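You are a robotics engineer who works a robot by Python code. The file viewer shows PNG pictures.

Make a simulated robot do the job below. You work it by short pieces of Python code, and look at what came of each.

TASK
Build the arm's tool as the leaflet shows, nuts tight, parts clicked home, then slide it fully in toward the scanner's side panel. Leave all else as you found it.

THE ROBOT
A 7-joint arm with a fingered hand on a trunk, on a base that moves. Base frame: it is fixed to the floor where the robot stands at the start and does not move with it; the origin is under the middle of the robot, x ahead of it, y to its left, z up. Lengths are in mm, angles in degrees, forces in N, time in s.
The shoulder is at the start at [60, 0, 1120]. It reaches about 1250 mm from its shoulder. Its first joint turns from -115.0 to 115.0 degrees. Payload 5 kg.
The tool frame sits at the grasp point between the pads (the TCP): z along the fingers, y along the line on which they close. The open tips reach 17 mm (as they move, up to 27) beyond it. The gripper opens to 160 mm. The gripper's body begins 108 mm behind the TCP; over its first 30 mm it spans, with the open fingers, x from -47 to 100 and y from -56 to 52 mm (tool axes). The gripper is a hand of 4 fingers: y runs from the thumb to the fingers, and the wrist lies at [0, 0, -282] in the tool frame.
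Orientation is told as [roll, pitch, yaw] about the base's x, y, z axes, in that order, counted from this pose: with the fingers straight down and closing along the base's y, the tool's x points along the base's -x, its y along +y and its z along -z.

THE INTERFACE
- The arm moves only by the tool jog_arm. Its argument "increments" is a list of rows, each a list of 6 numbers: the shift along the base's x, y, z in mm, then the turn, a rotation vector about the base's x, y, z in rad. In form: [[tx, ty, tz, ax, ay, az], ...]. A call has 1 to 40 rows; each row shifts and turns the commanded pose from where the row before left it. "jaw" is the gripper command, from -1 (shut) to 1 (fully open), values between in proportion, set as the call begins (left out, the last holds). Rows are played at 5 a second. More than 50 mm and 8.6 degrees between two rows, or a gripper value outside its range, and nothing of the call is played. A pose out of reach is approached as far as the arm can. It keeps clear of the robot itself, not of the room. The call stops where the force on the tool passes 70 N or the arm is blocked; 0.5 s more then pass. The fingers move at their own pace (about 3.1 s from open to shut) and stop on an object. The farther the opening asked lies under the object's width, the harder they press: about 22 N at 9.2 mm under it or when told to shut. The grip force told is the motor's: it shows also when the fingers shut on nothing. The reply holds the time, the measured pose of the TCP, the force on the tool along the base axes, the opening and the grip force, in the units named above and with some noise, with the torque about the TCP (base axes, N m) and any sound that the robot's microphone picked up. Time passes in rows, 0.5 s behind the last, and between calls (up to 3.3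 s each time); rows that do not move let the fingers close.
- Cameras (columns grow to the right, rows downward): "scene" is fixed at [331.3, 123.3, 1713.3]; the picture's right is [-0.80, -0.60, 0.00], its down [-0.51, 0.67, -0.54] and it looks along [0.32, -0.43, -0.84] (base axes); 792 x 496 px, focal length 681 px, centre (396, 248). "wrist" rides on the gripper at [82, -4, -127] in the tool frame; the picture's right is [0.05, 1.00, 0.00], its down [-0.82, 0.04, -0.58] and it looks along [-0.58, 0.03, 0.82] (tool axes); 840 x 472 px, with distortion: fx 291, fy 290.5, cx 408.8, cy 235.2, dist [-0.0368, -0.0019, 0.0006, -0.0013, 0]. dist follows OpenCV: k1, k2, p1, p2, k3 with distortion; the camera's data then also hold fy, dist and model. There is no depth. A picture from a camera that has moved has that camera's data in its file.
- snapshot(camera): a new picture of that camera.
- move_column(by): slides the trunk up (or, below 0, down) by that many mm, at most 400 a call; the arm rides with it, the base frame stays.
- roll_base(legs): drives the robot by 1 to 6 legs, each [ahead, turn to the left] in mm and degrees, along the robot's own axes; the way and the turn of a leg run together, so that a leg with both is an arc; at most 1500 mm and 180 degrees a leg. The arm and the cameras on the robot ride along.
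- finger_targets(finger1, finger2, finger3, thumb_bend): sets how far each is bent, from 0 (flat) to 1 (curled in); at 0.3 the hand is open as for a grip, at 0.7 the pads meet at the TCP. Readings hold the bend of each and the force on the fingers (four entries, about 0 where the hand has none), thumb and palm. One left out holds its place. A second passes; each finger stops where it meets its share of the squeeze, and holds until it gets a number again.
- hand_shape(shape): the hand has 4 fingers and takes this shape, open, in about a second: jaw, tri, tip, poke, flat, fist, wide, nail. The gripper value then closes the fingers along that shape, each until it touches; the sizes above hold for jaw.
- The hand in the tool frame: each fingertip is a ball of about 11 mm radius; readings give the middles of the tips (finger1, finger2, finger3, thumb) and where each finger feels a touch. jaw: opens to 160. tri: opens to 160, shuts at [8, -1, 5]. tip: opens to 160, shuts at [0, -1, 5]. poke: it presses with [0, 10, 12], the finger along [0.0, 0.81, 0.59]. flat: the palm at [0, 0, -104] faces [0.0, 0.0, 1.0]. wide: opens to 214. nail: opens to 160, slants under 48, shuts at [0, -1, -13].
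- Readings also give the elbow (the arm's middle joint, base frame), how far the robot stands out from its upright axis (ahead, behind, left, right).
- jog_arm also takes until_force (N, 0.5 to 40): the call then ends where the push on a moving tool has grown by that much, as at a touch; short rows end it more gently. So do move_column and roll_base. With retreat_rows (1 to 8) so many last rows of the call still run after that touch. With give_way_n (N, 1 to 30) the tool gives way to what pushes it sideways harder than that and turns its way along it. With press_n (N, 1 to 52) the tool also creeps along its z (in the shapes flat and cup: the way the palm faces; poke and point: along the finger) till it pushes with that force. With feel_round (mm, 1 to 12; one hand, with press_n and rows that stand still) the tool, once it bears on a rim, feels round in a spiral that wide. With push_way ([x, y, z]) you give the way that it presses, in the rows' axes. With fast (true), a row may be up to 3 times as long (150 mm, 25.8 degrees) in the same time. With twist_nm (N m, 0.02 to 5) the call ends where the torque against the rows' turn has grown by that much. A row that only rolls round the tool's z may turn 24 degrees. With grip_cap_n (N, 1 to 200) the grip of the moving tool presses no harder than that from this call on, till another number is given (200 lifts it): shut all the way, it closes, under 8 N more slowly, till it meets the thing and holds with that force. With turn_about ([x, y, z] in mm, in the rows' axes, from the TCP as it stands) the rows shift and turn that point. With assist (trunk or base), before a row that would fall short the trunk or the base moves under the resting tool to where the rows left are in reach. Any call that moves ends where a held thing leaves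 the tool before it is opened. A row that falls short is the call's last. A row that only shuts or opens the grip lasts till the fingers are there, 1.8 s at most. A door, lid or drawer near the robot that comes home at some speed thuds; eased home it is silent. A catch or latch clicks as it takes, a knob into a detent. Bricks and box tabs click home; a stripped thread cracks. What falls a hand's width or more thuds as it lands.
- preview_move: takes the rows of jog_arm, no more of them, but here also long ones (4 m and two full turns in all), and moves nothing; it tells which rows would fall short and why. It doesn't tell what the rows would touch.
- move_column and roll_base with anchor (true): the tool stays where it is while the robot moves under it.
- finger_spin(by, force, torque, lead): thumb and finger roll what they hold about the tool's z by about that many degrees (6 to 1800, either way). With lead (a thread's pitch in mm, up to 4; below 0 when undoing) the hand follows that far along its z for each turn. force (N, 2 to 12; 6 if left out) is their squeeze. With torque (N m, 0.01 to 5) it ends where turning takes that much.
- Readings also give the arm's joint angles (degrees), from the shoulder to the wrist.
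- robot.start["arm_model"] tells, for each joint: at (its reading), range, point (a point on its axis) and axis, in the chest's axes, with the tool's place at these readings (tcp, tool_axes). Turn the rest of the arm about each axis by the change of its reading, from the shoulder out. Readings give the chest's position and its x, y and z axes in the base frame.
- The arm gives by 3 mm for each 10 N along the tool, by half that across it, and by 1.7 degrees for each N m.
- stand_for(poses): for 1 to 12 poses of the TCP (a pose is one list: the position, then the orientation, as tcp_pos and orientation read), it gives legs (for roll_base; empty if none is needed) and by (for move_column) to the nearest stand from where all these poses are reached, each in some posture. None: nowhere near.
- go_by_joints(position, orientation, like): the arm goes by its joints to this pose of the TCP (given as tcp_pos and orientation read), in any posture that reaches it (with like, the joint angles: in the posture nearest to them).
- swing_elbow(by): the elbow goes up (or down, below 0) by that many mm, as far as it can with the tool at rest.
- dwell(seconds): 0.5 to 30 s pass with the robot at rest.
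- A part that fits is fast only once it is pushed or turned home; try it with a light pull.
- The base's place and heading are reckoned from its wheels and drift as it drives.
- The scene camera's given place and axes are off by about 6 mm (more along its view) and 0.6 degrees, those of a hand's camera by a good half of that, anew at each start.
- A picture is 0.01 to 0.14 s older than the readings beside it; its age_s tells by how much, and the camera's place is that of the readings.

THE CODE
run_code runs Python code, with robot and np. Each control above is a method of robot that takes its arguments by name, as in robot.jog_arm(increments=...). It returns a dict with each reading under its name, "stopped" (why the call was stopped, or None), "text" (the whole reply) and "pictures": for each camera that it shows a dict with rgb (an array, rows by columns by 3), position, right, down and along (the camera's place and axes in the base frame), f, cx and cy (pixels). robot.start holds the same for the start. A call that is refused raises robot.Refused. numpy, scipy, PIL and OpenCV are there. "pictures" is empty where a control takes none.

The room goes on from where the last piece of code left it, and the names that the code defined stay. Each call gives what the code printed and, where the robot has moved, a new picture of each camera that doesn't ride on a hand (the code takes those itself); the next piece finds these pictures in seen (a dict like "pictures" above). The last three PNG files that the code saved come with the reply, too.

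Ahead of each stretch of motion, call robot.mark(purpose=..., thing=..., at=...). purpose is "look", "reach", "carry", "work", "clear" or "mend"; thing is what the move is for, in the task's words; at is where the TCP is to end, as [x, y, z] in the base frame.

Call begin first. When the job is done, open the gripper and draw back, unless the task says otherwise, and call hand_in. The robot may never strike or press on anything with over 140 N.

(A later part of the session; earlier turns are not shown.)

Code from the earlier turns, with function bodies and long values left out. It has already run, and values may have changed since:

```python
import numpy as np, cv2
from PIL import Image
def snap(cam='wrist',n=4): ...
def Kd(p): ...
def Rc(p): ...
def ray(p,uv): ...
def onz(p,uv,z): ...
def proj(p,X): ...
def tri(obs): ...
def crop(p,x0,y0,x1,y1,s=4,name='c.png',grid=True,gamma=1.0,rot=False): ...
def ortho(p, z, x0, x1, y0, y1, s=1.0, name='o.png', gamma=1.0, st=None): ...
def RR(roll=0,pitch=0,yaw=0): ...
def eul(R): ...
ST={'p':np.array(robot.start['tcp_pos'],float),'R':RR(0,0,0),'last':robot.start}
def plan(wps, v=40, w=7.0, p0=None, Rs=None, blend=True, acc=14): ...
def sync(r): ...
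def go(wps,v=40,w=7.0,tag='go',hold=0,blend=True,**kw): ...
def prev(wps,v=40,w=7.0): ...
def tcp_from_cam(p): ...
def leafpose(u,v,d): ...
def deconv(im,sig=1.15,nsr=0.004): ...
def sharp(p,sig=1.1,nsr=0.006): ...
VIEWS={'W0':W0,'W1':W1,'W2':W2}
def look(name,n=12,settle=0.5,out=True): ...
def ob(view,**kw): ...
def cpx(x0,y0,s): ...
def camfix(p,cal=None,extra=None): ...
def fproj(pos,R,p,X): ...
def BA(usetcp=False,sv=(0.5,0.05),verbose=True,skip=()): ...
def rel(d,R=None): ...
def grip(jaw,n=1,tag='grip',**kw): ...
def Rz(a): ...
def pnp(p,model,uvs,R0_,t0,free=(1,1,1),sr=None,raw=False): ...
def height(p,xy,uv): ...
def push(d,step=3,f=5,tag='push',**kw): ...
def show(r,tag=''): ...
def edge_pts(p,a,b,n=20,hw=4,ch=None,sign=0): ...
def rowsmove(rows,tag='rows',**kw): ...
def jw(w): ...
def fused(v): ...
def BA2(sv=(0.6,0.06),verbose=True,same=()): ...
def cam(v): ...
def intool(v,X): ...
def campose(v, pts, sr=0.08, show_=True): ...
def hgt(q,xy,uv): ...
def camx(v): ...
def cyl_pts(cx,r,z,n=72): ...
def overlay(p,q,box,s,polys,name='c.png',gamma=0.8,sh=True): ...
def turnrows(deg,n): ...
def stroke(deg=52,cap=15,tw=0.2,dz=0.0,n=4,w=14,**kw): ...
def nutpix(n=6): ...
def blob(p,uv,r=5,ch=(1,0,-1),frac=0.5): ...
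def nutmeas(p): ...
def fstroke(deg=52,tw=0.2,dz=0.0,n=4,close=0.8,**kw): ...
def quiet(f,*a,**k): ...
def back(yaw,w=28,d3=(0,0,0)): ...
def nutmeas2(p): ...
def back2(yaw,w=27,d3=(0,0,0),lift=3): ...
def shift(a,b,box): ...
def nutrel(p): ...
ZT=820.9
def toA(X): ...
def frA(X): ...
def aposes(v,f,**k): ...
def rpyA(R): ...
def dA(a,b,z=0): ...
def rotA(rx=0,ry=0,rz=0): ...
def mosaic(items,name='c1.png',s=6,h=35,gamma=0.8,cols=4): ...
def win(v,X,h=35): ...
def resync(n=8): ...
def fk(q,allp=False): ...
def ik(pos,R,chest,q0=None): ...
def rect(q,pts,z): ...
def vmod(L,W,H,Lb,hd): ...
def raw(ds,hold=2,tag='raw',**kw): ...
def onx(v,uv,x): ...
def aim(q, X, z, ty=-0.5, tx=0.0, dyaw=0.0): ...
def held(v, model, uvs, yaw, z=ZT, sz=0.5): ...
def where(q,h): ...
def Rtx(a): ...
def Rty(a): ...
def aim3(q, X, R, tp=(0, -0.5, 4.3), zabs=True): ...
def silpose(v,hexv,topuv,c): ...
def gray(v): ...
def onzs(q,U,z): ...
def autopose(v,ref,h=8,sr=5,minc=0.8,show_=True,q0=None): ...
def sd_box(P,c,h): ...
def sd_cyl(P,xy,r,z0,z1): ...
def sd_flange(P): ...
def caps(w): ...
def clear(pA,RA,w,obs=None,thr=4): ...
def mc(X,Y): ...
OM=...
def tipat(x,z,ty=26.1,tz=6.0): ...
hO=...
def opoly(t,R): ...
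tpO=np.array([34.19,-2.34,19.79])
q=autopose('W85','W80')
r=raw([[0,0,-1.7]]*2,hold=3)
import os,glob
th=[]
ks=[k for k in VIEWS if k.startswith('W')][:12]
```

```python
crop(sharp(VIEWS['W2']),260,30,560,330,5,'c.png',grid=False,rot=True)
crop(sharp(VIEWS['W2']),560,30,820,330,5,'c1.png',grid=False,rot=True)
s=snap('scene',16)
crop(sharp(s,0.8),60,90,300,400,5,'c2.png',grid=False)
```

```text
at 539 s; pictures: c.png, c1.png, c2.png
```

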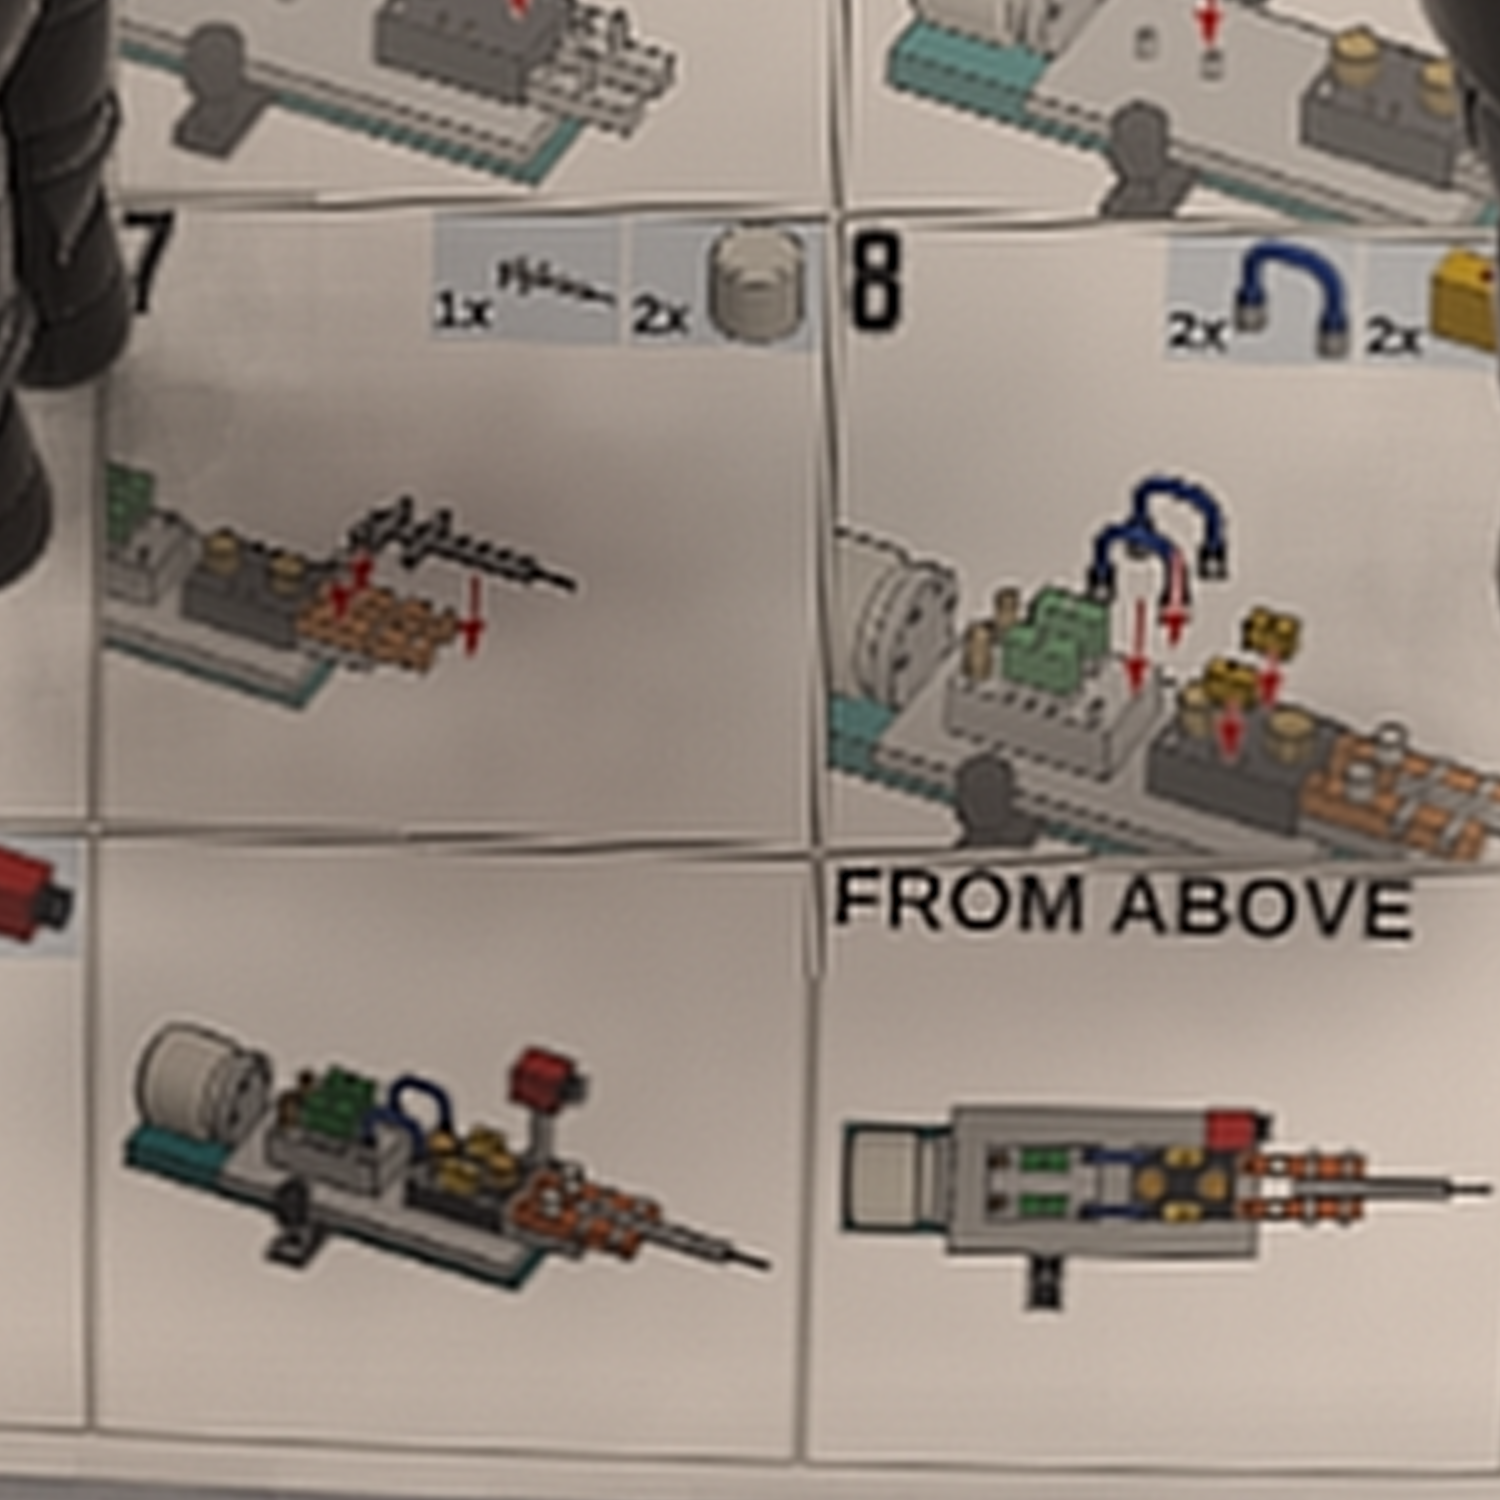

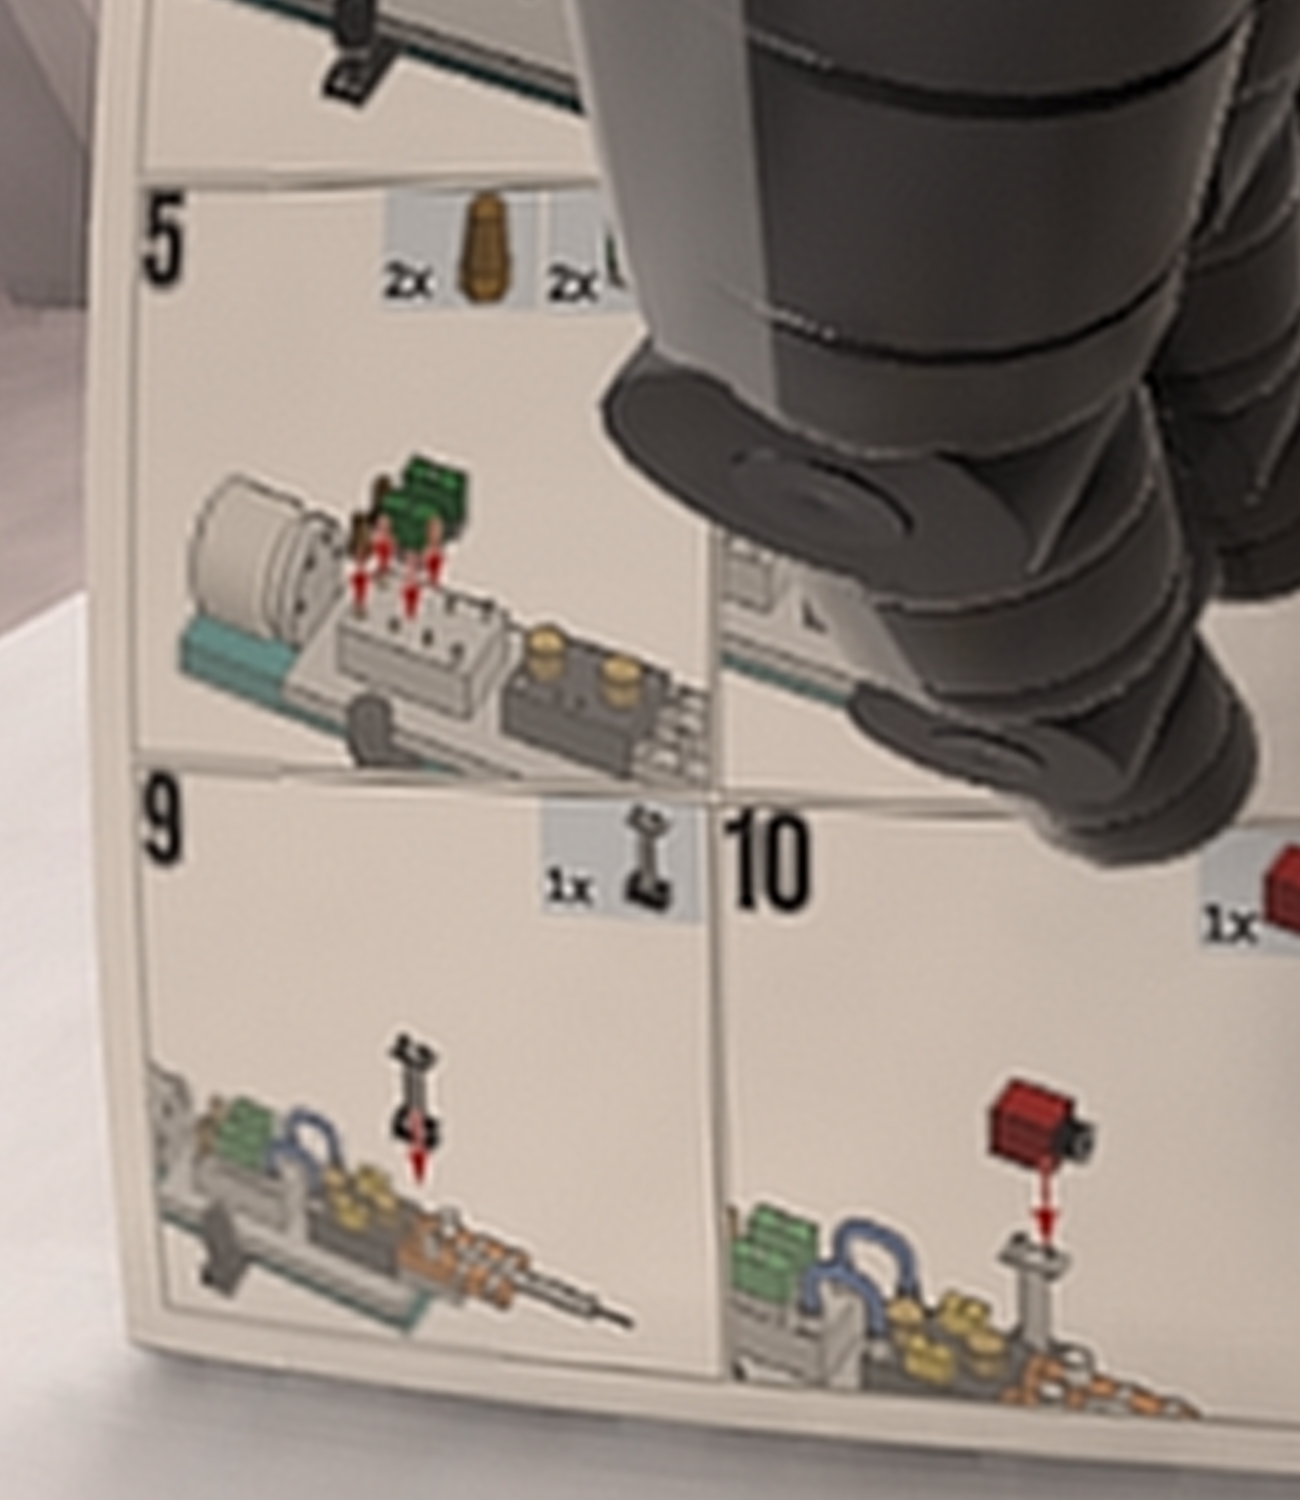

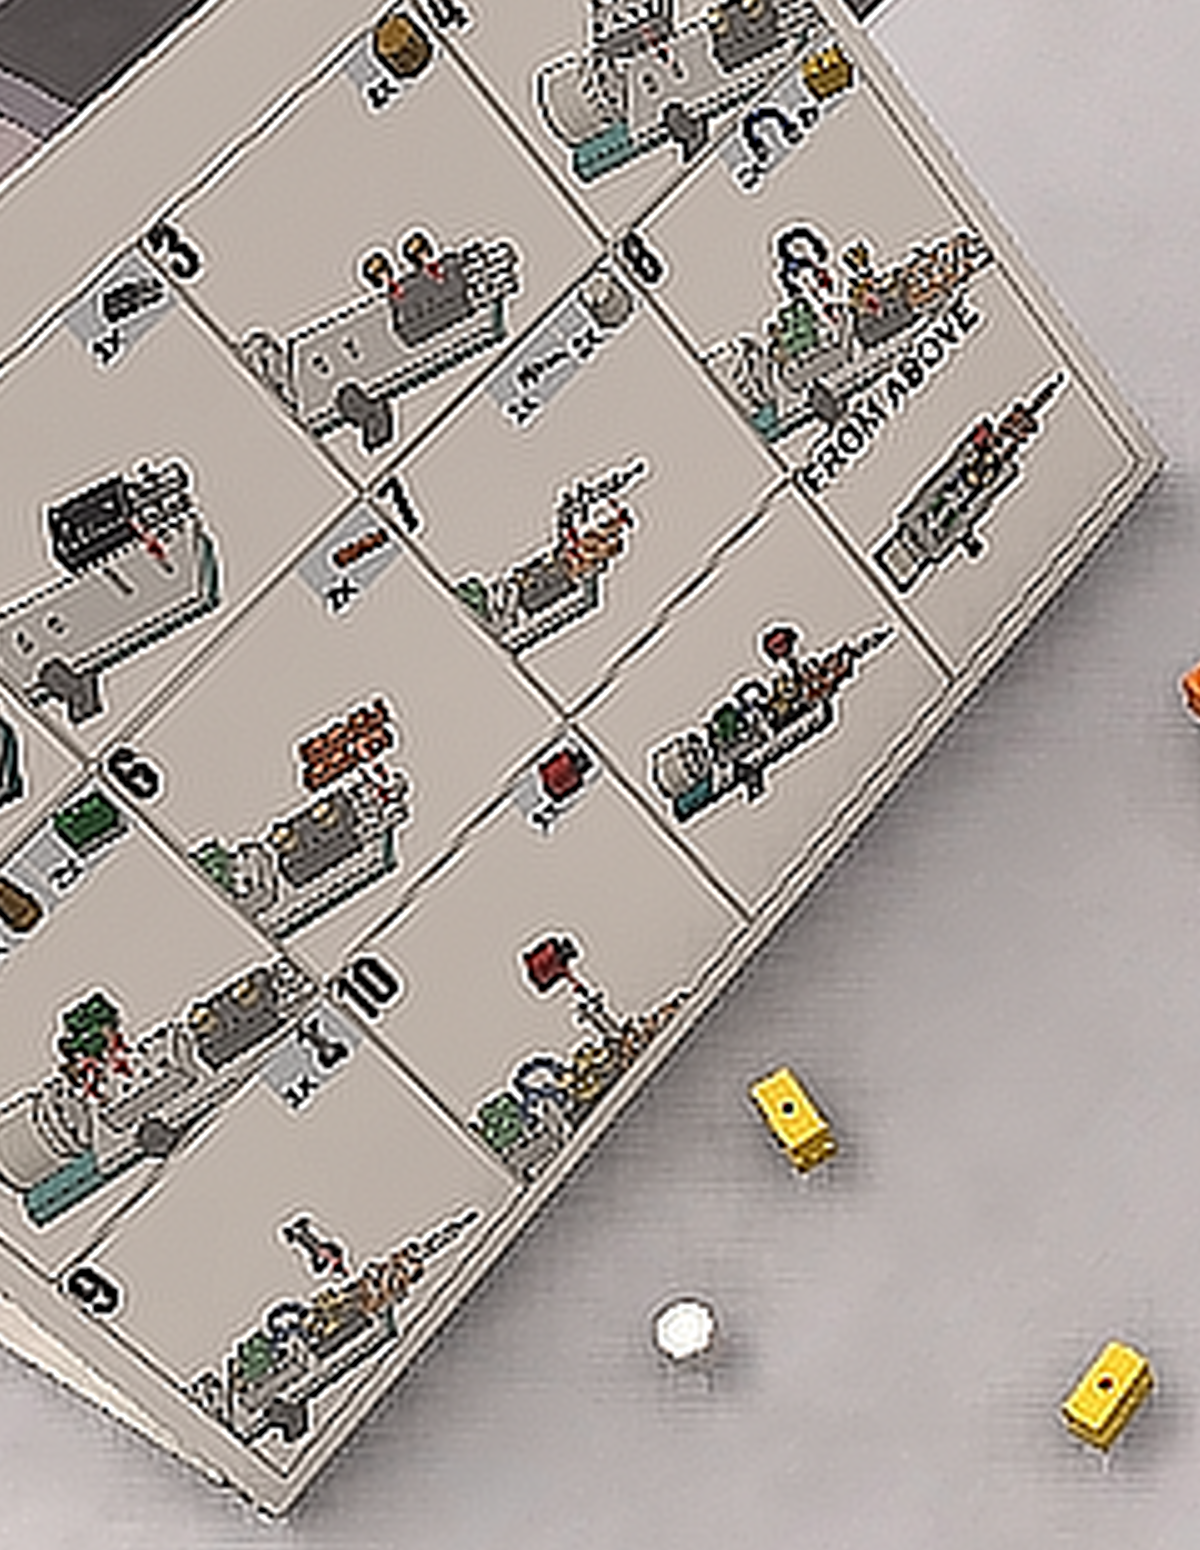

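```python
robot.mark(purpose='clear',thing='orange finger',at=[546.0,-537.0,945.0])
r=raw([[0,0,4],[0,0,3.3]],hold=0)
r=grip(jw(23),n=1)
R2=RR(5,0,-188.2)
hd=np.radians(171.8)
h1=np.array([803.1,-282.0,ZT])
pg=h1-R2@tpO
print(pg)
p0=ST['p'].copy()
r=go([(p0+[0,0,28],None)],v=14)
robot.mark(purpose='reach',thing='second orange finger',at=[float(x) for x in pg])
r=go([(p0+[25,0,70],RR(5,0,-92)),(np.array([720,-380,965]),RR(5,0,-160)),(pg+[0,0,70],R2),(pg+[0,0,40],R2)],v=38,w=7.5,jaw=jw(40),hold=1)
look('W86')
```

```text
raw t 539.4 pos [546.6, -538.5, 905.0] ori [5.2, -0.2, -85.0] F [1.5, -1.4, 2.3] T [-0.06, 0.03, -0.01] w 11.4 g 22.3
   >> touch: [[30.0, 6.2, 5.6], [-0.6, 7.1, 4.8], [-30.1, 6.5, 6.2], [-0.3, -9.1, 5.7]]
grip t 540.8 pos [545.9, -537.8, 905.3] ori [5.2, -0.1, -85.1] F [-1.5, -0.3, -0.1] T [0.02, -0.03, 0.03] w 22.6 g 0.0
   >> mean force: [0.06, -0.67, 1.72] | touch: [[33.2, 29.1, 11.5], -, -, -]
   tips [[29.5, 20.4, 6.3], [0.1, 20.7, 5.7], [-30.3, 21.9, 6.9], [0.3, -24.1, 3.9]] ff [1.7, 0.0, 0.0, 0.0, 0.0, 0.1]
[ 769.17 -277.72  840.82]
go t 541.6 pos [543.5, -537.3, 932.2] ori [5.2, -0.2, -85.1] F [-0.4, 0.3, 0.1] T [0.02, 0.03, -0.01] w 22.6 g 0.0
   err [-3.09 -0.08 -0.57] q [45.1, 39.2, -3.5, 91.4, 8.7, 46.4, -58.8]
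go t 545.7 pos [766.8, -278.7, 879.7] ori [5.3, 0.1, 171.7] F [-0.9, 0.2, -0.6] T [0.02, 0.02, 0.02] w 39.3 g 0.2
   err [-2.37 -0.98 -1.12] q [0.1, 51.8, -30.1, 81.7, 23.3, 51.7, 63.7]
W86 tcp [766.9, -278.4, 879.9] [5.3, 0.1, 171.8] camtcp [ 765.2  -280.24  880.49] [  5.43   0.2  171.85] w 39.3 F [-0.1, -0.4, 0.3]
at 546 s; pictures: scene, w.png
```

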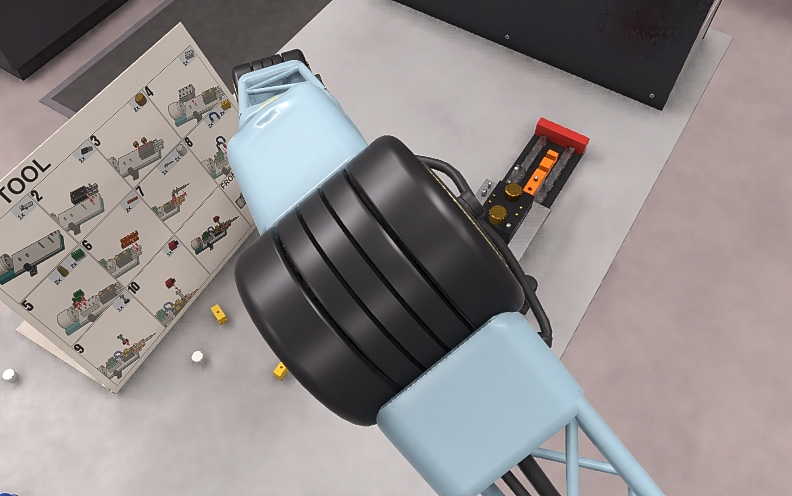

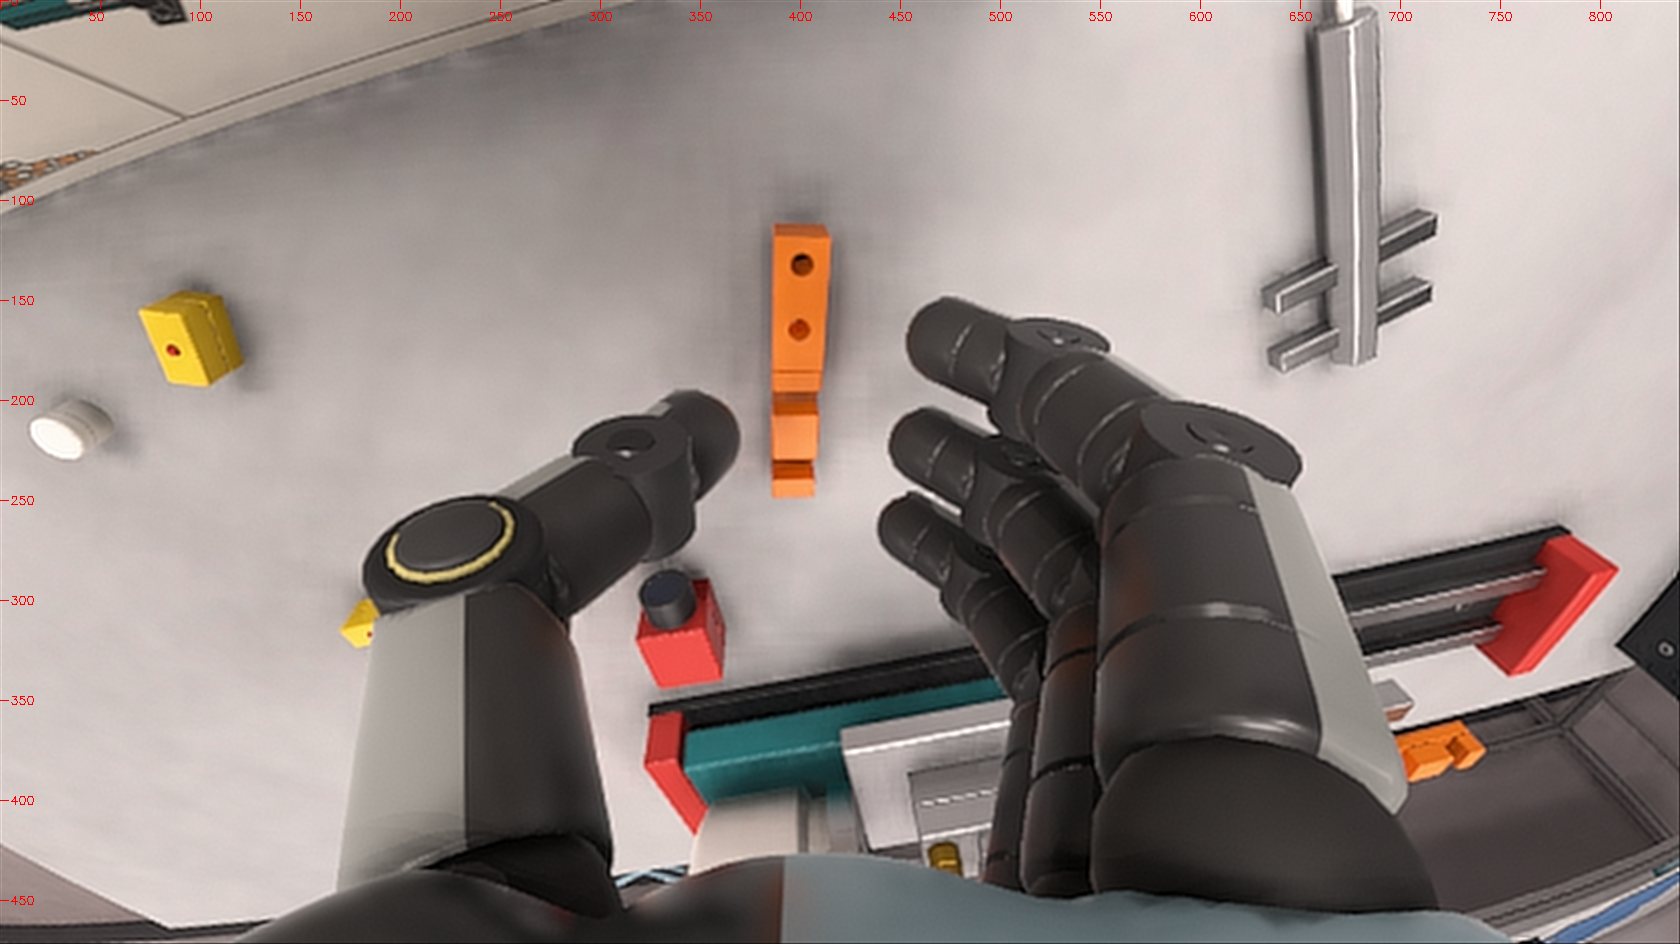

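```python
crop(sharp(VIEWS['W86']),340,95,460,265,8,'c.png',gamma=0.8)
crop(sharp(VIEWS['W86']),610,0,740,200,7,'c1.png',gamma=0.9)
crop(sharp(VIEWS['W86']),0,130,140,250,9,'c2.png',gamma=1.0)
```

```text
at 546 s; pictures: c.png, c1.png, c2.png
```

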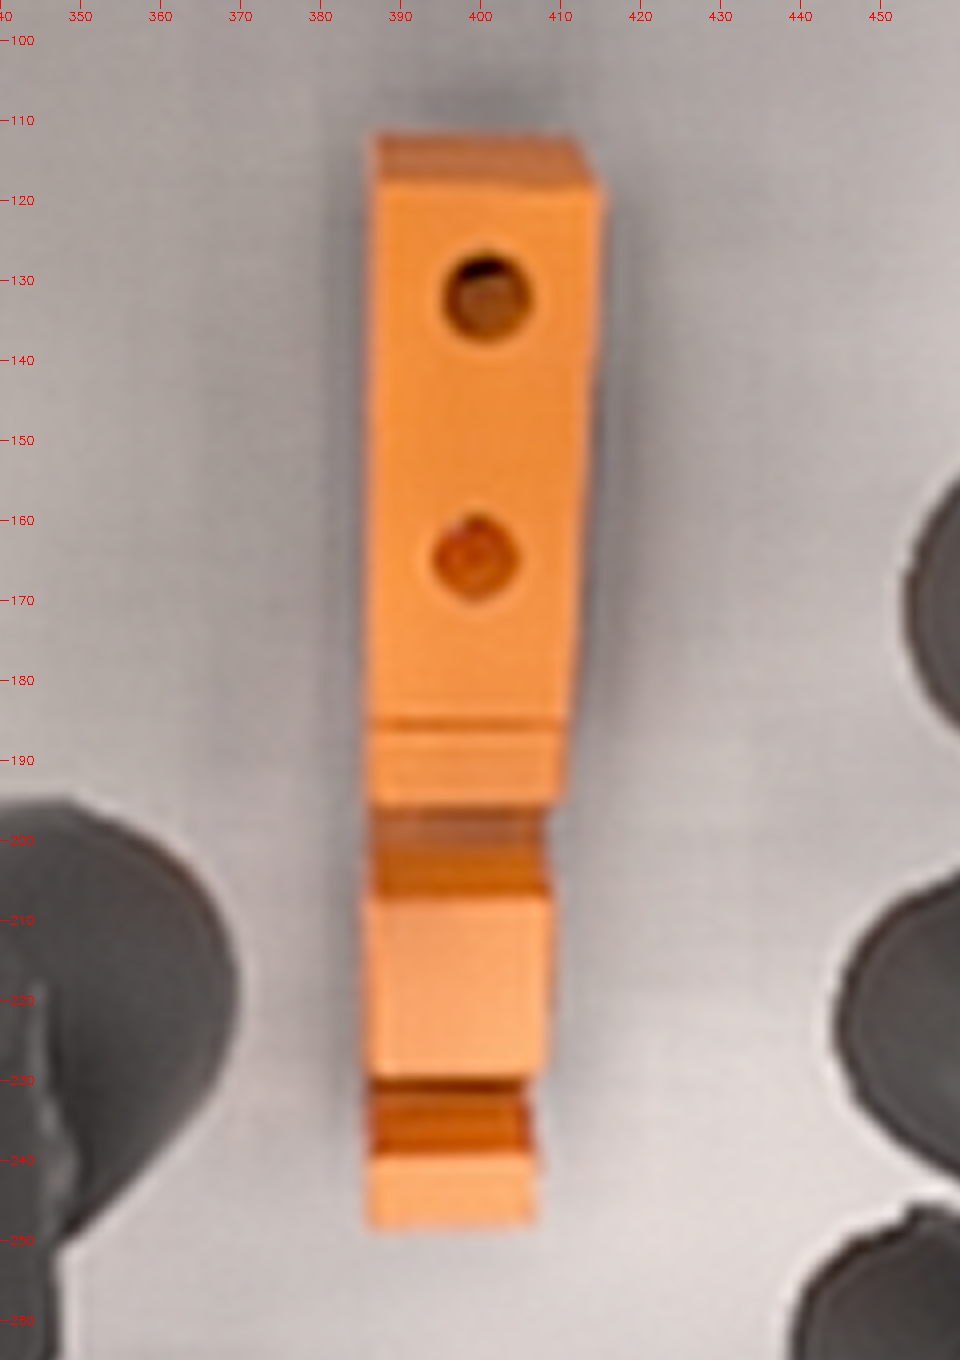

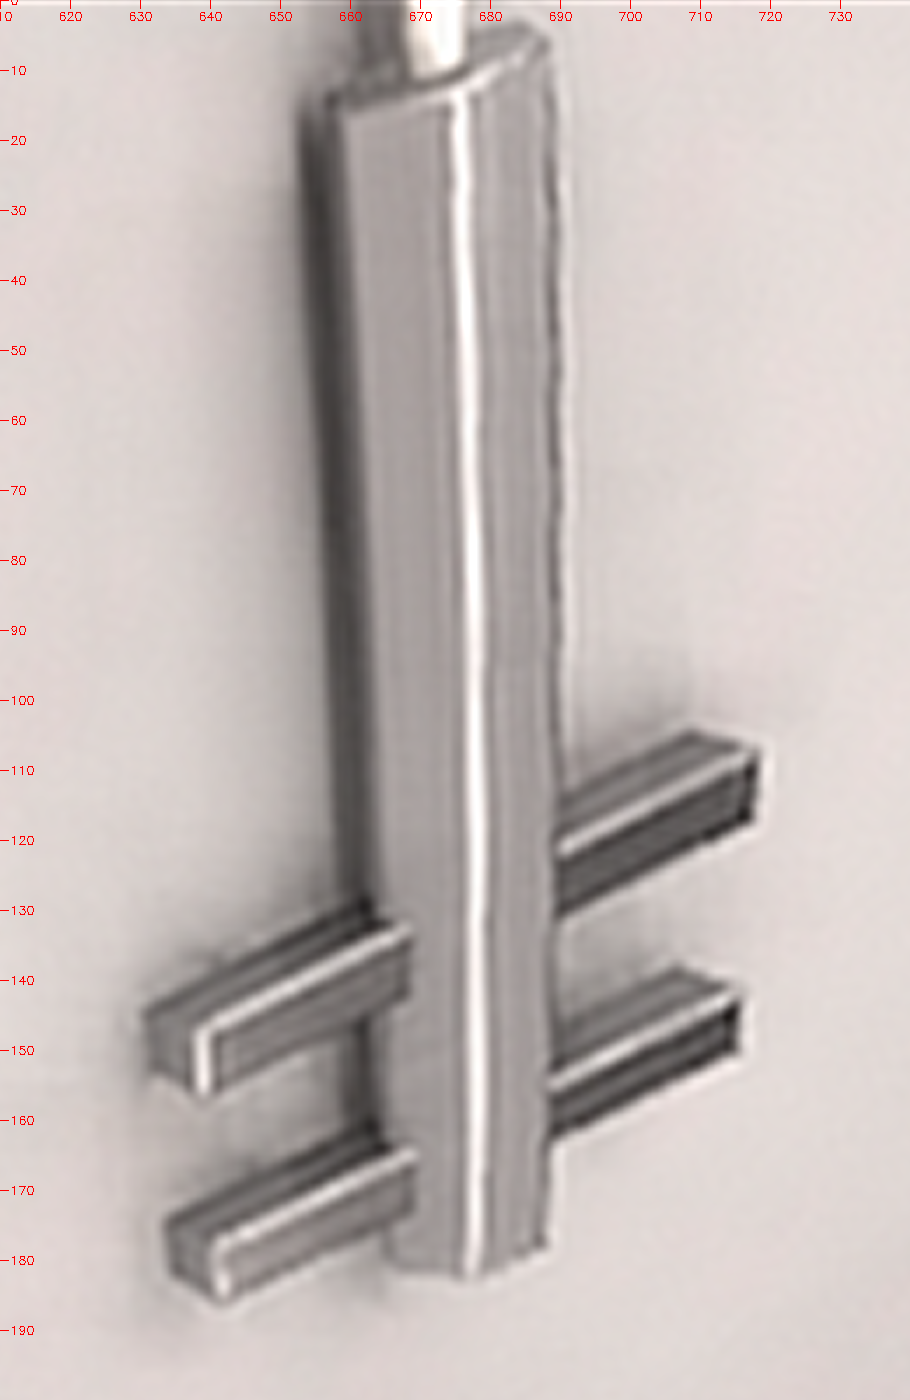

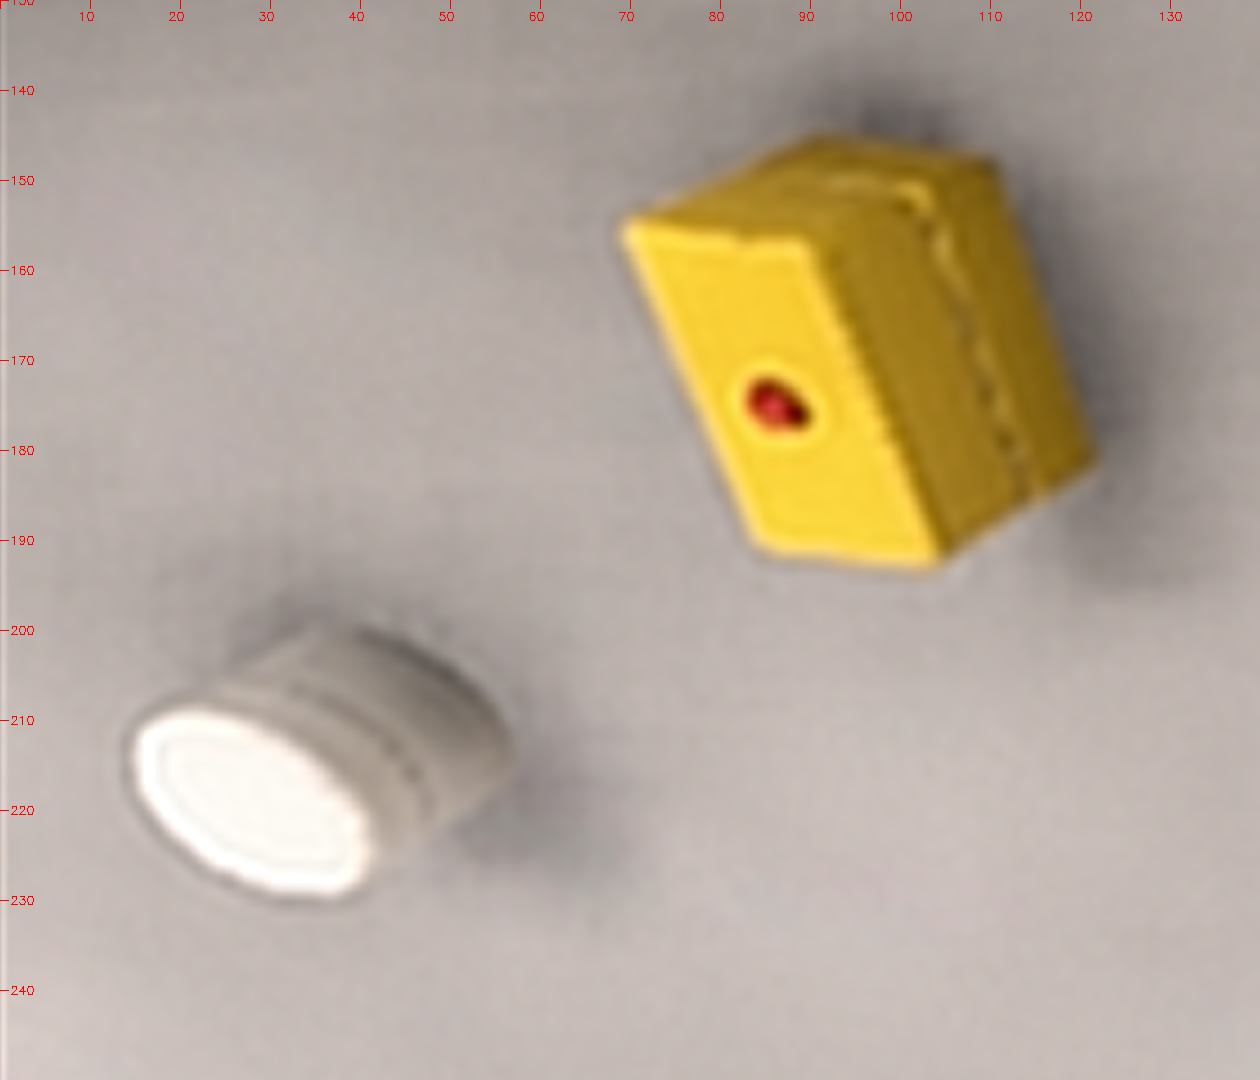

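```python
c=cpx(340,95,8)
pk={'h1':c(487,298),'h2':c(476,557),'rL':c(373,184),'rR':c(604,190),'rL0':c(372,134),'rR0':c(575,140),'fL':c(368,1228),'fR':c(536,1224)}
ks=list(pk)
q=cam('W86');print(q['T'],eul(q['TR']))
h=held('W86',[OM[k] for k in ks],[pk[k] for k in ks],171.8)
tw=q['position']+Rc(q)@h[0];Rw=Rc(q)@h[1]
R2=RR(5,0,eul_yaw:=float(np.degrees(np.arctan2(Rw[1,0],Rw[0,0]))))
pg=aim3(q,tw,R2,tpO)
print(pg,ST['p'],eul_yaw)
```

```text
[ 766.14 -279.23  880.11] [  5.38   0.16 171.83]
 held [ 802.07 -282.24  820.37  171.87] tool [35.82 -7.73 59.38] res [-0.2 -0.1 -0.   0.3  0.3 -0.  -0.3  0.1 -0.3 -0.4  0.6 -0.2 -0.2  0.2  0.3  0.4]
[ 771.17 -276.5   841.  ] [ 769.17 -277.72  880.82] 171.87011606147465
at 546 s; pictures: none, as the robot has not moved
```

```python
r=go([(pg+[0,0,14],R2),(pg+[0,0,-0.4],R2)],v=12,jaw=jw(32),hold=2)
print(r['mean force'],r['touch'],r['finger forces'])
look('W87',out=False,settle=0)
q=cam('W87')
overlay(VIEWS['W87'],q,(330,110,480,310),6,opoly(tw,Rw)[:2],'c.png')
```

```text
go t 547.7 pos [768.5, -275.6, 841.8] ori [5.1, 0.1, 172.0] F [-0.4, 0.2, 4.4] T [0.09, 0.01, -0.01] w 31.6 g 0.0
   >> mean force: [0.42, 0.19, 3.13] | touch: [-, -, -, [-1.5, -31.3, 19.1]]
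   err [-2.67  0.9   1.2 ] q [0.2, 54.9, -29.9, 81.4, 25.4, 49.4, 62.7]
[0.42, 0.19, 3.13] [None, None, None, [-1.5, -31.3, 19.1]] [0.1, 0.0, 0.0, 0.0, 3.8, 0.1]
W87 tcp [768.5, -275.6, 841.8] [5.1, 0.1, 172.0] camtcp [ 769.98 -278.71  840.22] [  5.23   0.21 171.86] w 31.6 F [-0.4, 0.2, 4.4]
at 548 s; pictures: scene, c.png
```

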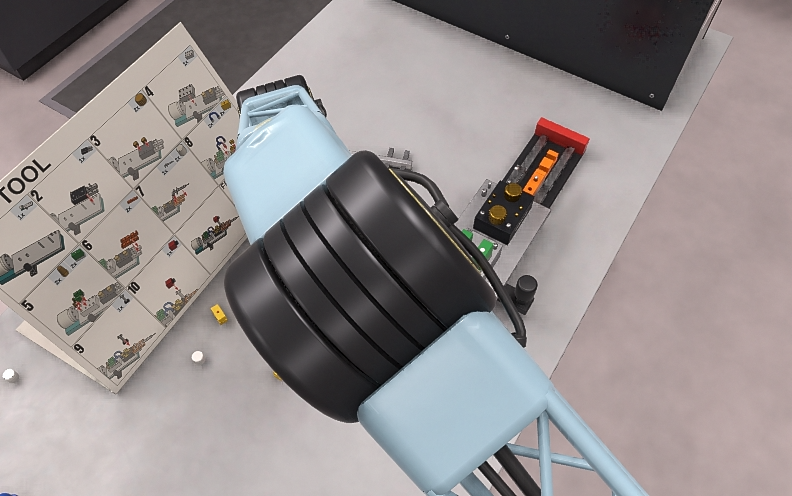

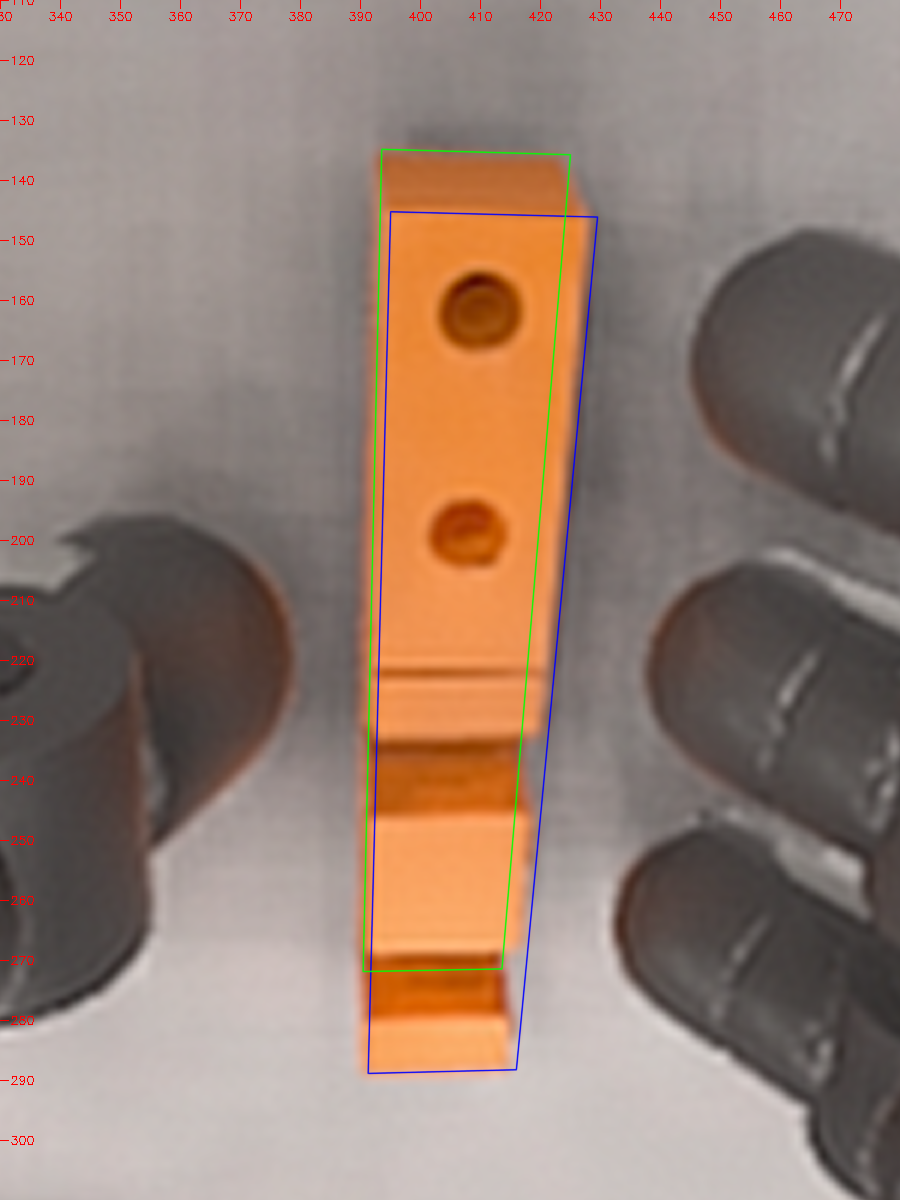

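```python
r=grip(-1,n=2)
look('W88',out=False,settle=0)
crop(sharp(VIEWS['W88']),330,110,480,310,7,'c.png',gamma=0.8)
```

```text
grip t 549.3 pos [768.5, -276.3, 840.9] ori [5.3, 0.0, 171.8] F [0.7, 0.4, 1.0] T [-0.01, 0.04, -0.03] w 13.6 g 22.0
   >> mean force: [-0.05, 0.45, 2.63] | touch: [[30.4, 8.9, 5.4], [0.6, 7.6, 4.6], [-30.6, 8.2, 5.2], [-0.5, -8.3, 4.5]]
   tips [[30.4, 15.5, 6.2], [-0.1, 15.3, 5.8], [-30.2, 15.7, 5.5], [0.1, -18.4, 2.7]] ff [6.1, 6.8, 6.0, 0.0, 19.2, 0.0]
W88 tcp [768.5, -276.3, 840.9] [5.3, 0.0, 171.8] camtcp [ 770.16 -277.63  839.21] [  5.35   0.17 171.77] w 13.6 F [0.7, 0.4, 1.0]
at 549 s; pictures: scene, c.png
```

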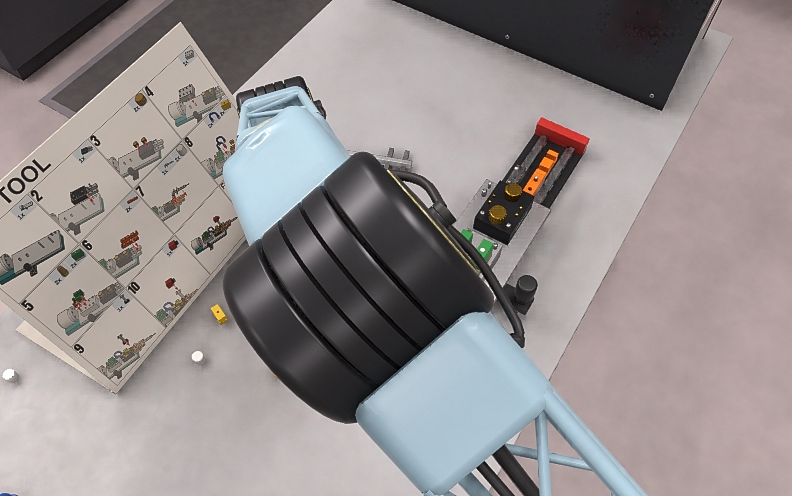

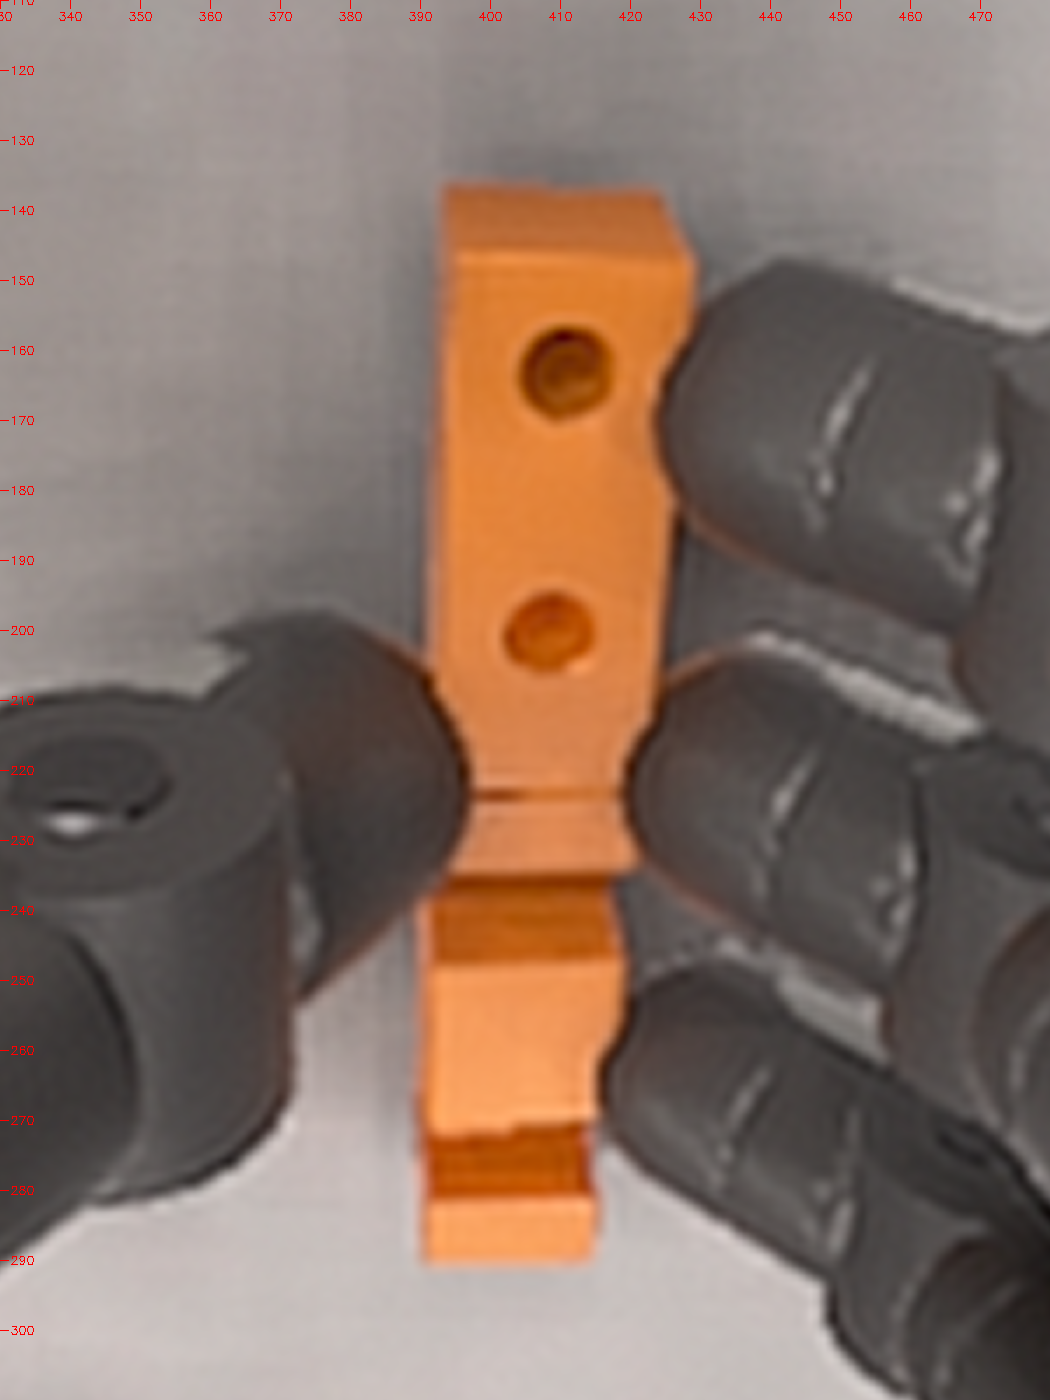

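```python
c=cpx(330,110,7)
pk={'h1':c(566,373),'h2':c(548,632),'rL':c(447,253),'rR':c(697,262),'rL0':c(443,185),'rR0':c(661,193),'fL':c(422,1263),'fR':c(595,1260)}
ks=list(pk)
q=cam('W88')
hO2=held('W88',[OM[k] for k in ks],[pk[k] for k in ks],171.8)
tw=q['position']+Rc(q)@hO2[0];Rw=Rc(q)@hO2[1]
t2,R2_=pnp(q,[OM[k] for k in ks],[pk[k] for k in ks],Rw,tw,raw=True,sr=5)
tp2=(tw-q['T'])@q['TR']
dyaw=np.degrees(np.arctan2(Rw[1,0],Rw[0,0]))-eul(q['TR'])[2]
print(tp2,dyaw)
R1=RR(5,0,-85.4-dyaw)
ph=frA([49.85,16.4,54])-R1@tp2+[0.6,0.3,0]
robot.mark(purpose='carry',thing='second orange finger',at=[float(x) for x in ph-[0,0,32]])
p0=ST['p'].copy()
r=go([(p0+[0,0,30],None),(p0+[-15,-25,100],RR(5,0,-180)),(np.array([650,-480,968]),RR(5,0,-110)),(ph+[6,2,16],R1),(ph,R1)],v=38,w=7,hold=1)
look('W89',out=False)
q=autopose('W89','W80')
where(q,hO2)
crop(sharp(VIEWS['W89']),330,110,480,310,7,'c.png',gamma=0.8)
crop(sharp(VIEWS['W89']),0,0,840,472,2,'w.png')
```

```text
held [ 801.91 -281.82  820.76  171.48] tool [33.   -1.66 19.99] res [ 0.  -0.1  0.2  0.1  0.6  0.6 -0.4  0.3 -0.4 -0.4  0.1 -0.5 -0.1  0.1 -0.  -0. ]
 pnp t [ 801.53 -281.95  819.99] rpy [  0.5   -0.39 171.48] sd [0.26 0.1  0.55 0.43 0.28 0.1 ] rms px 0.28
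[33.   -1.66 19.99] -0.3015936549051048
go t 553.6 pos [577.4, -534.2, 947.9] ori [5.1, 0.1, -85.2] F [0.3, -0.1, 0.2] T [0.02, -0.01, 0.03] w 13.5 g 22.0
   >> touch: [[30.0, 8.4, 5.5], [-0.3, 7.5, 4.6], [-30.0, 6.4, 5.0], [0.1, -8.1, 4.9]]
   err [-1.11 -0.69  0.89] q [43.7, 40.3, -2.7, 87.0, 7.7, 49.7, -55.6]
W89 tcp [577.5, -534.3, 947.8] [5.1, 0.1, -85.3] camtcp [ 577.74 -536.01  947.2 ] [  5.24   0.23 -85.21] w 13.5 F [-0.3, -0.5, 0.4]
 matched ['s1L', 's2L', 's1R', 's2R', 'pA', 'pB', 'cFL']
 campose W89 [ 0.12  1.2  -0.2   0.01  0.02 -0.08] T [ 577.58 -533.88  947.61] res [0.1 0.1 0.2 0.1 0.2 0.4 0.2]
 part in A [49.83 16.26 54.71] [-0.16  0.08 -0.23]
at 554 s; pictures: scene, c.png, w.png
```

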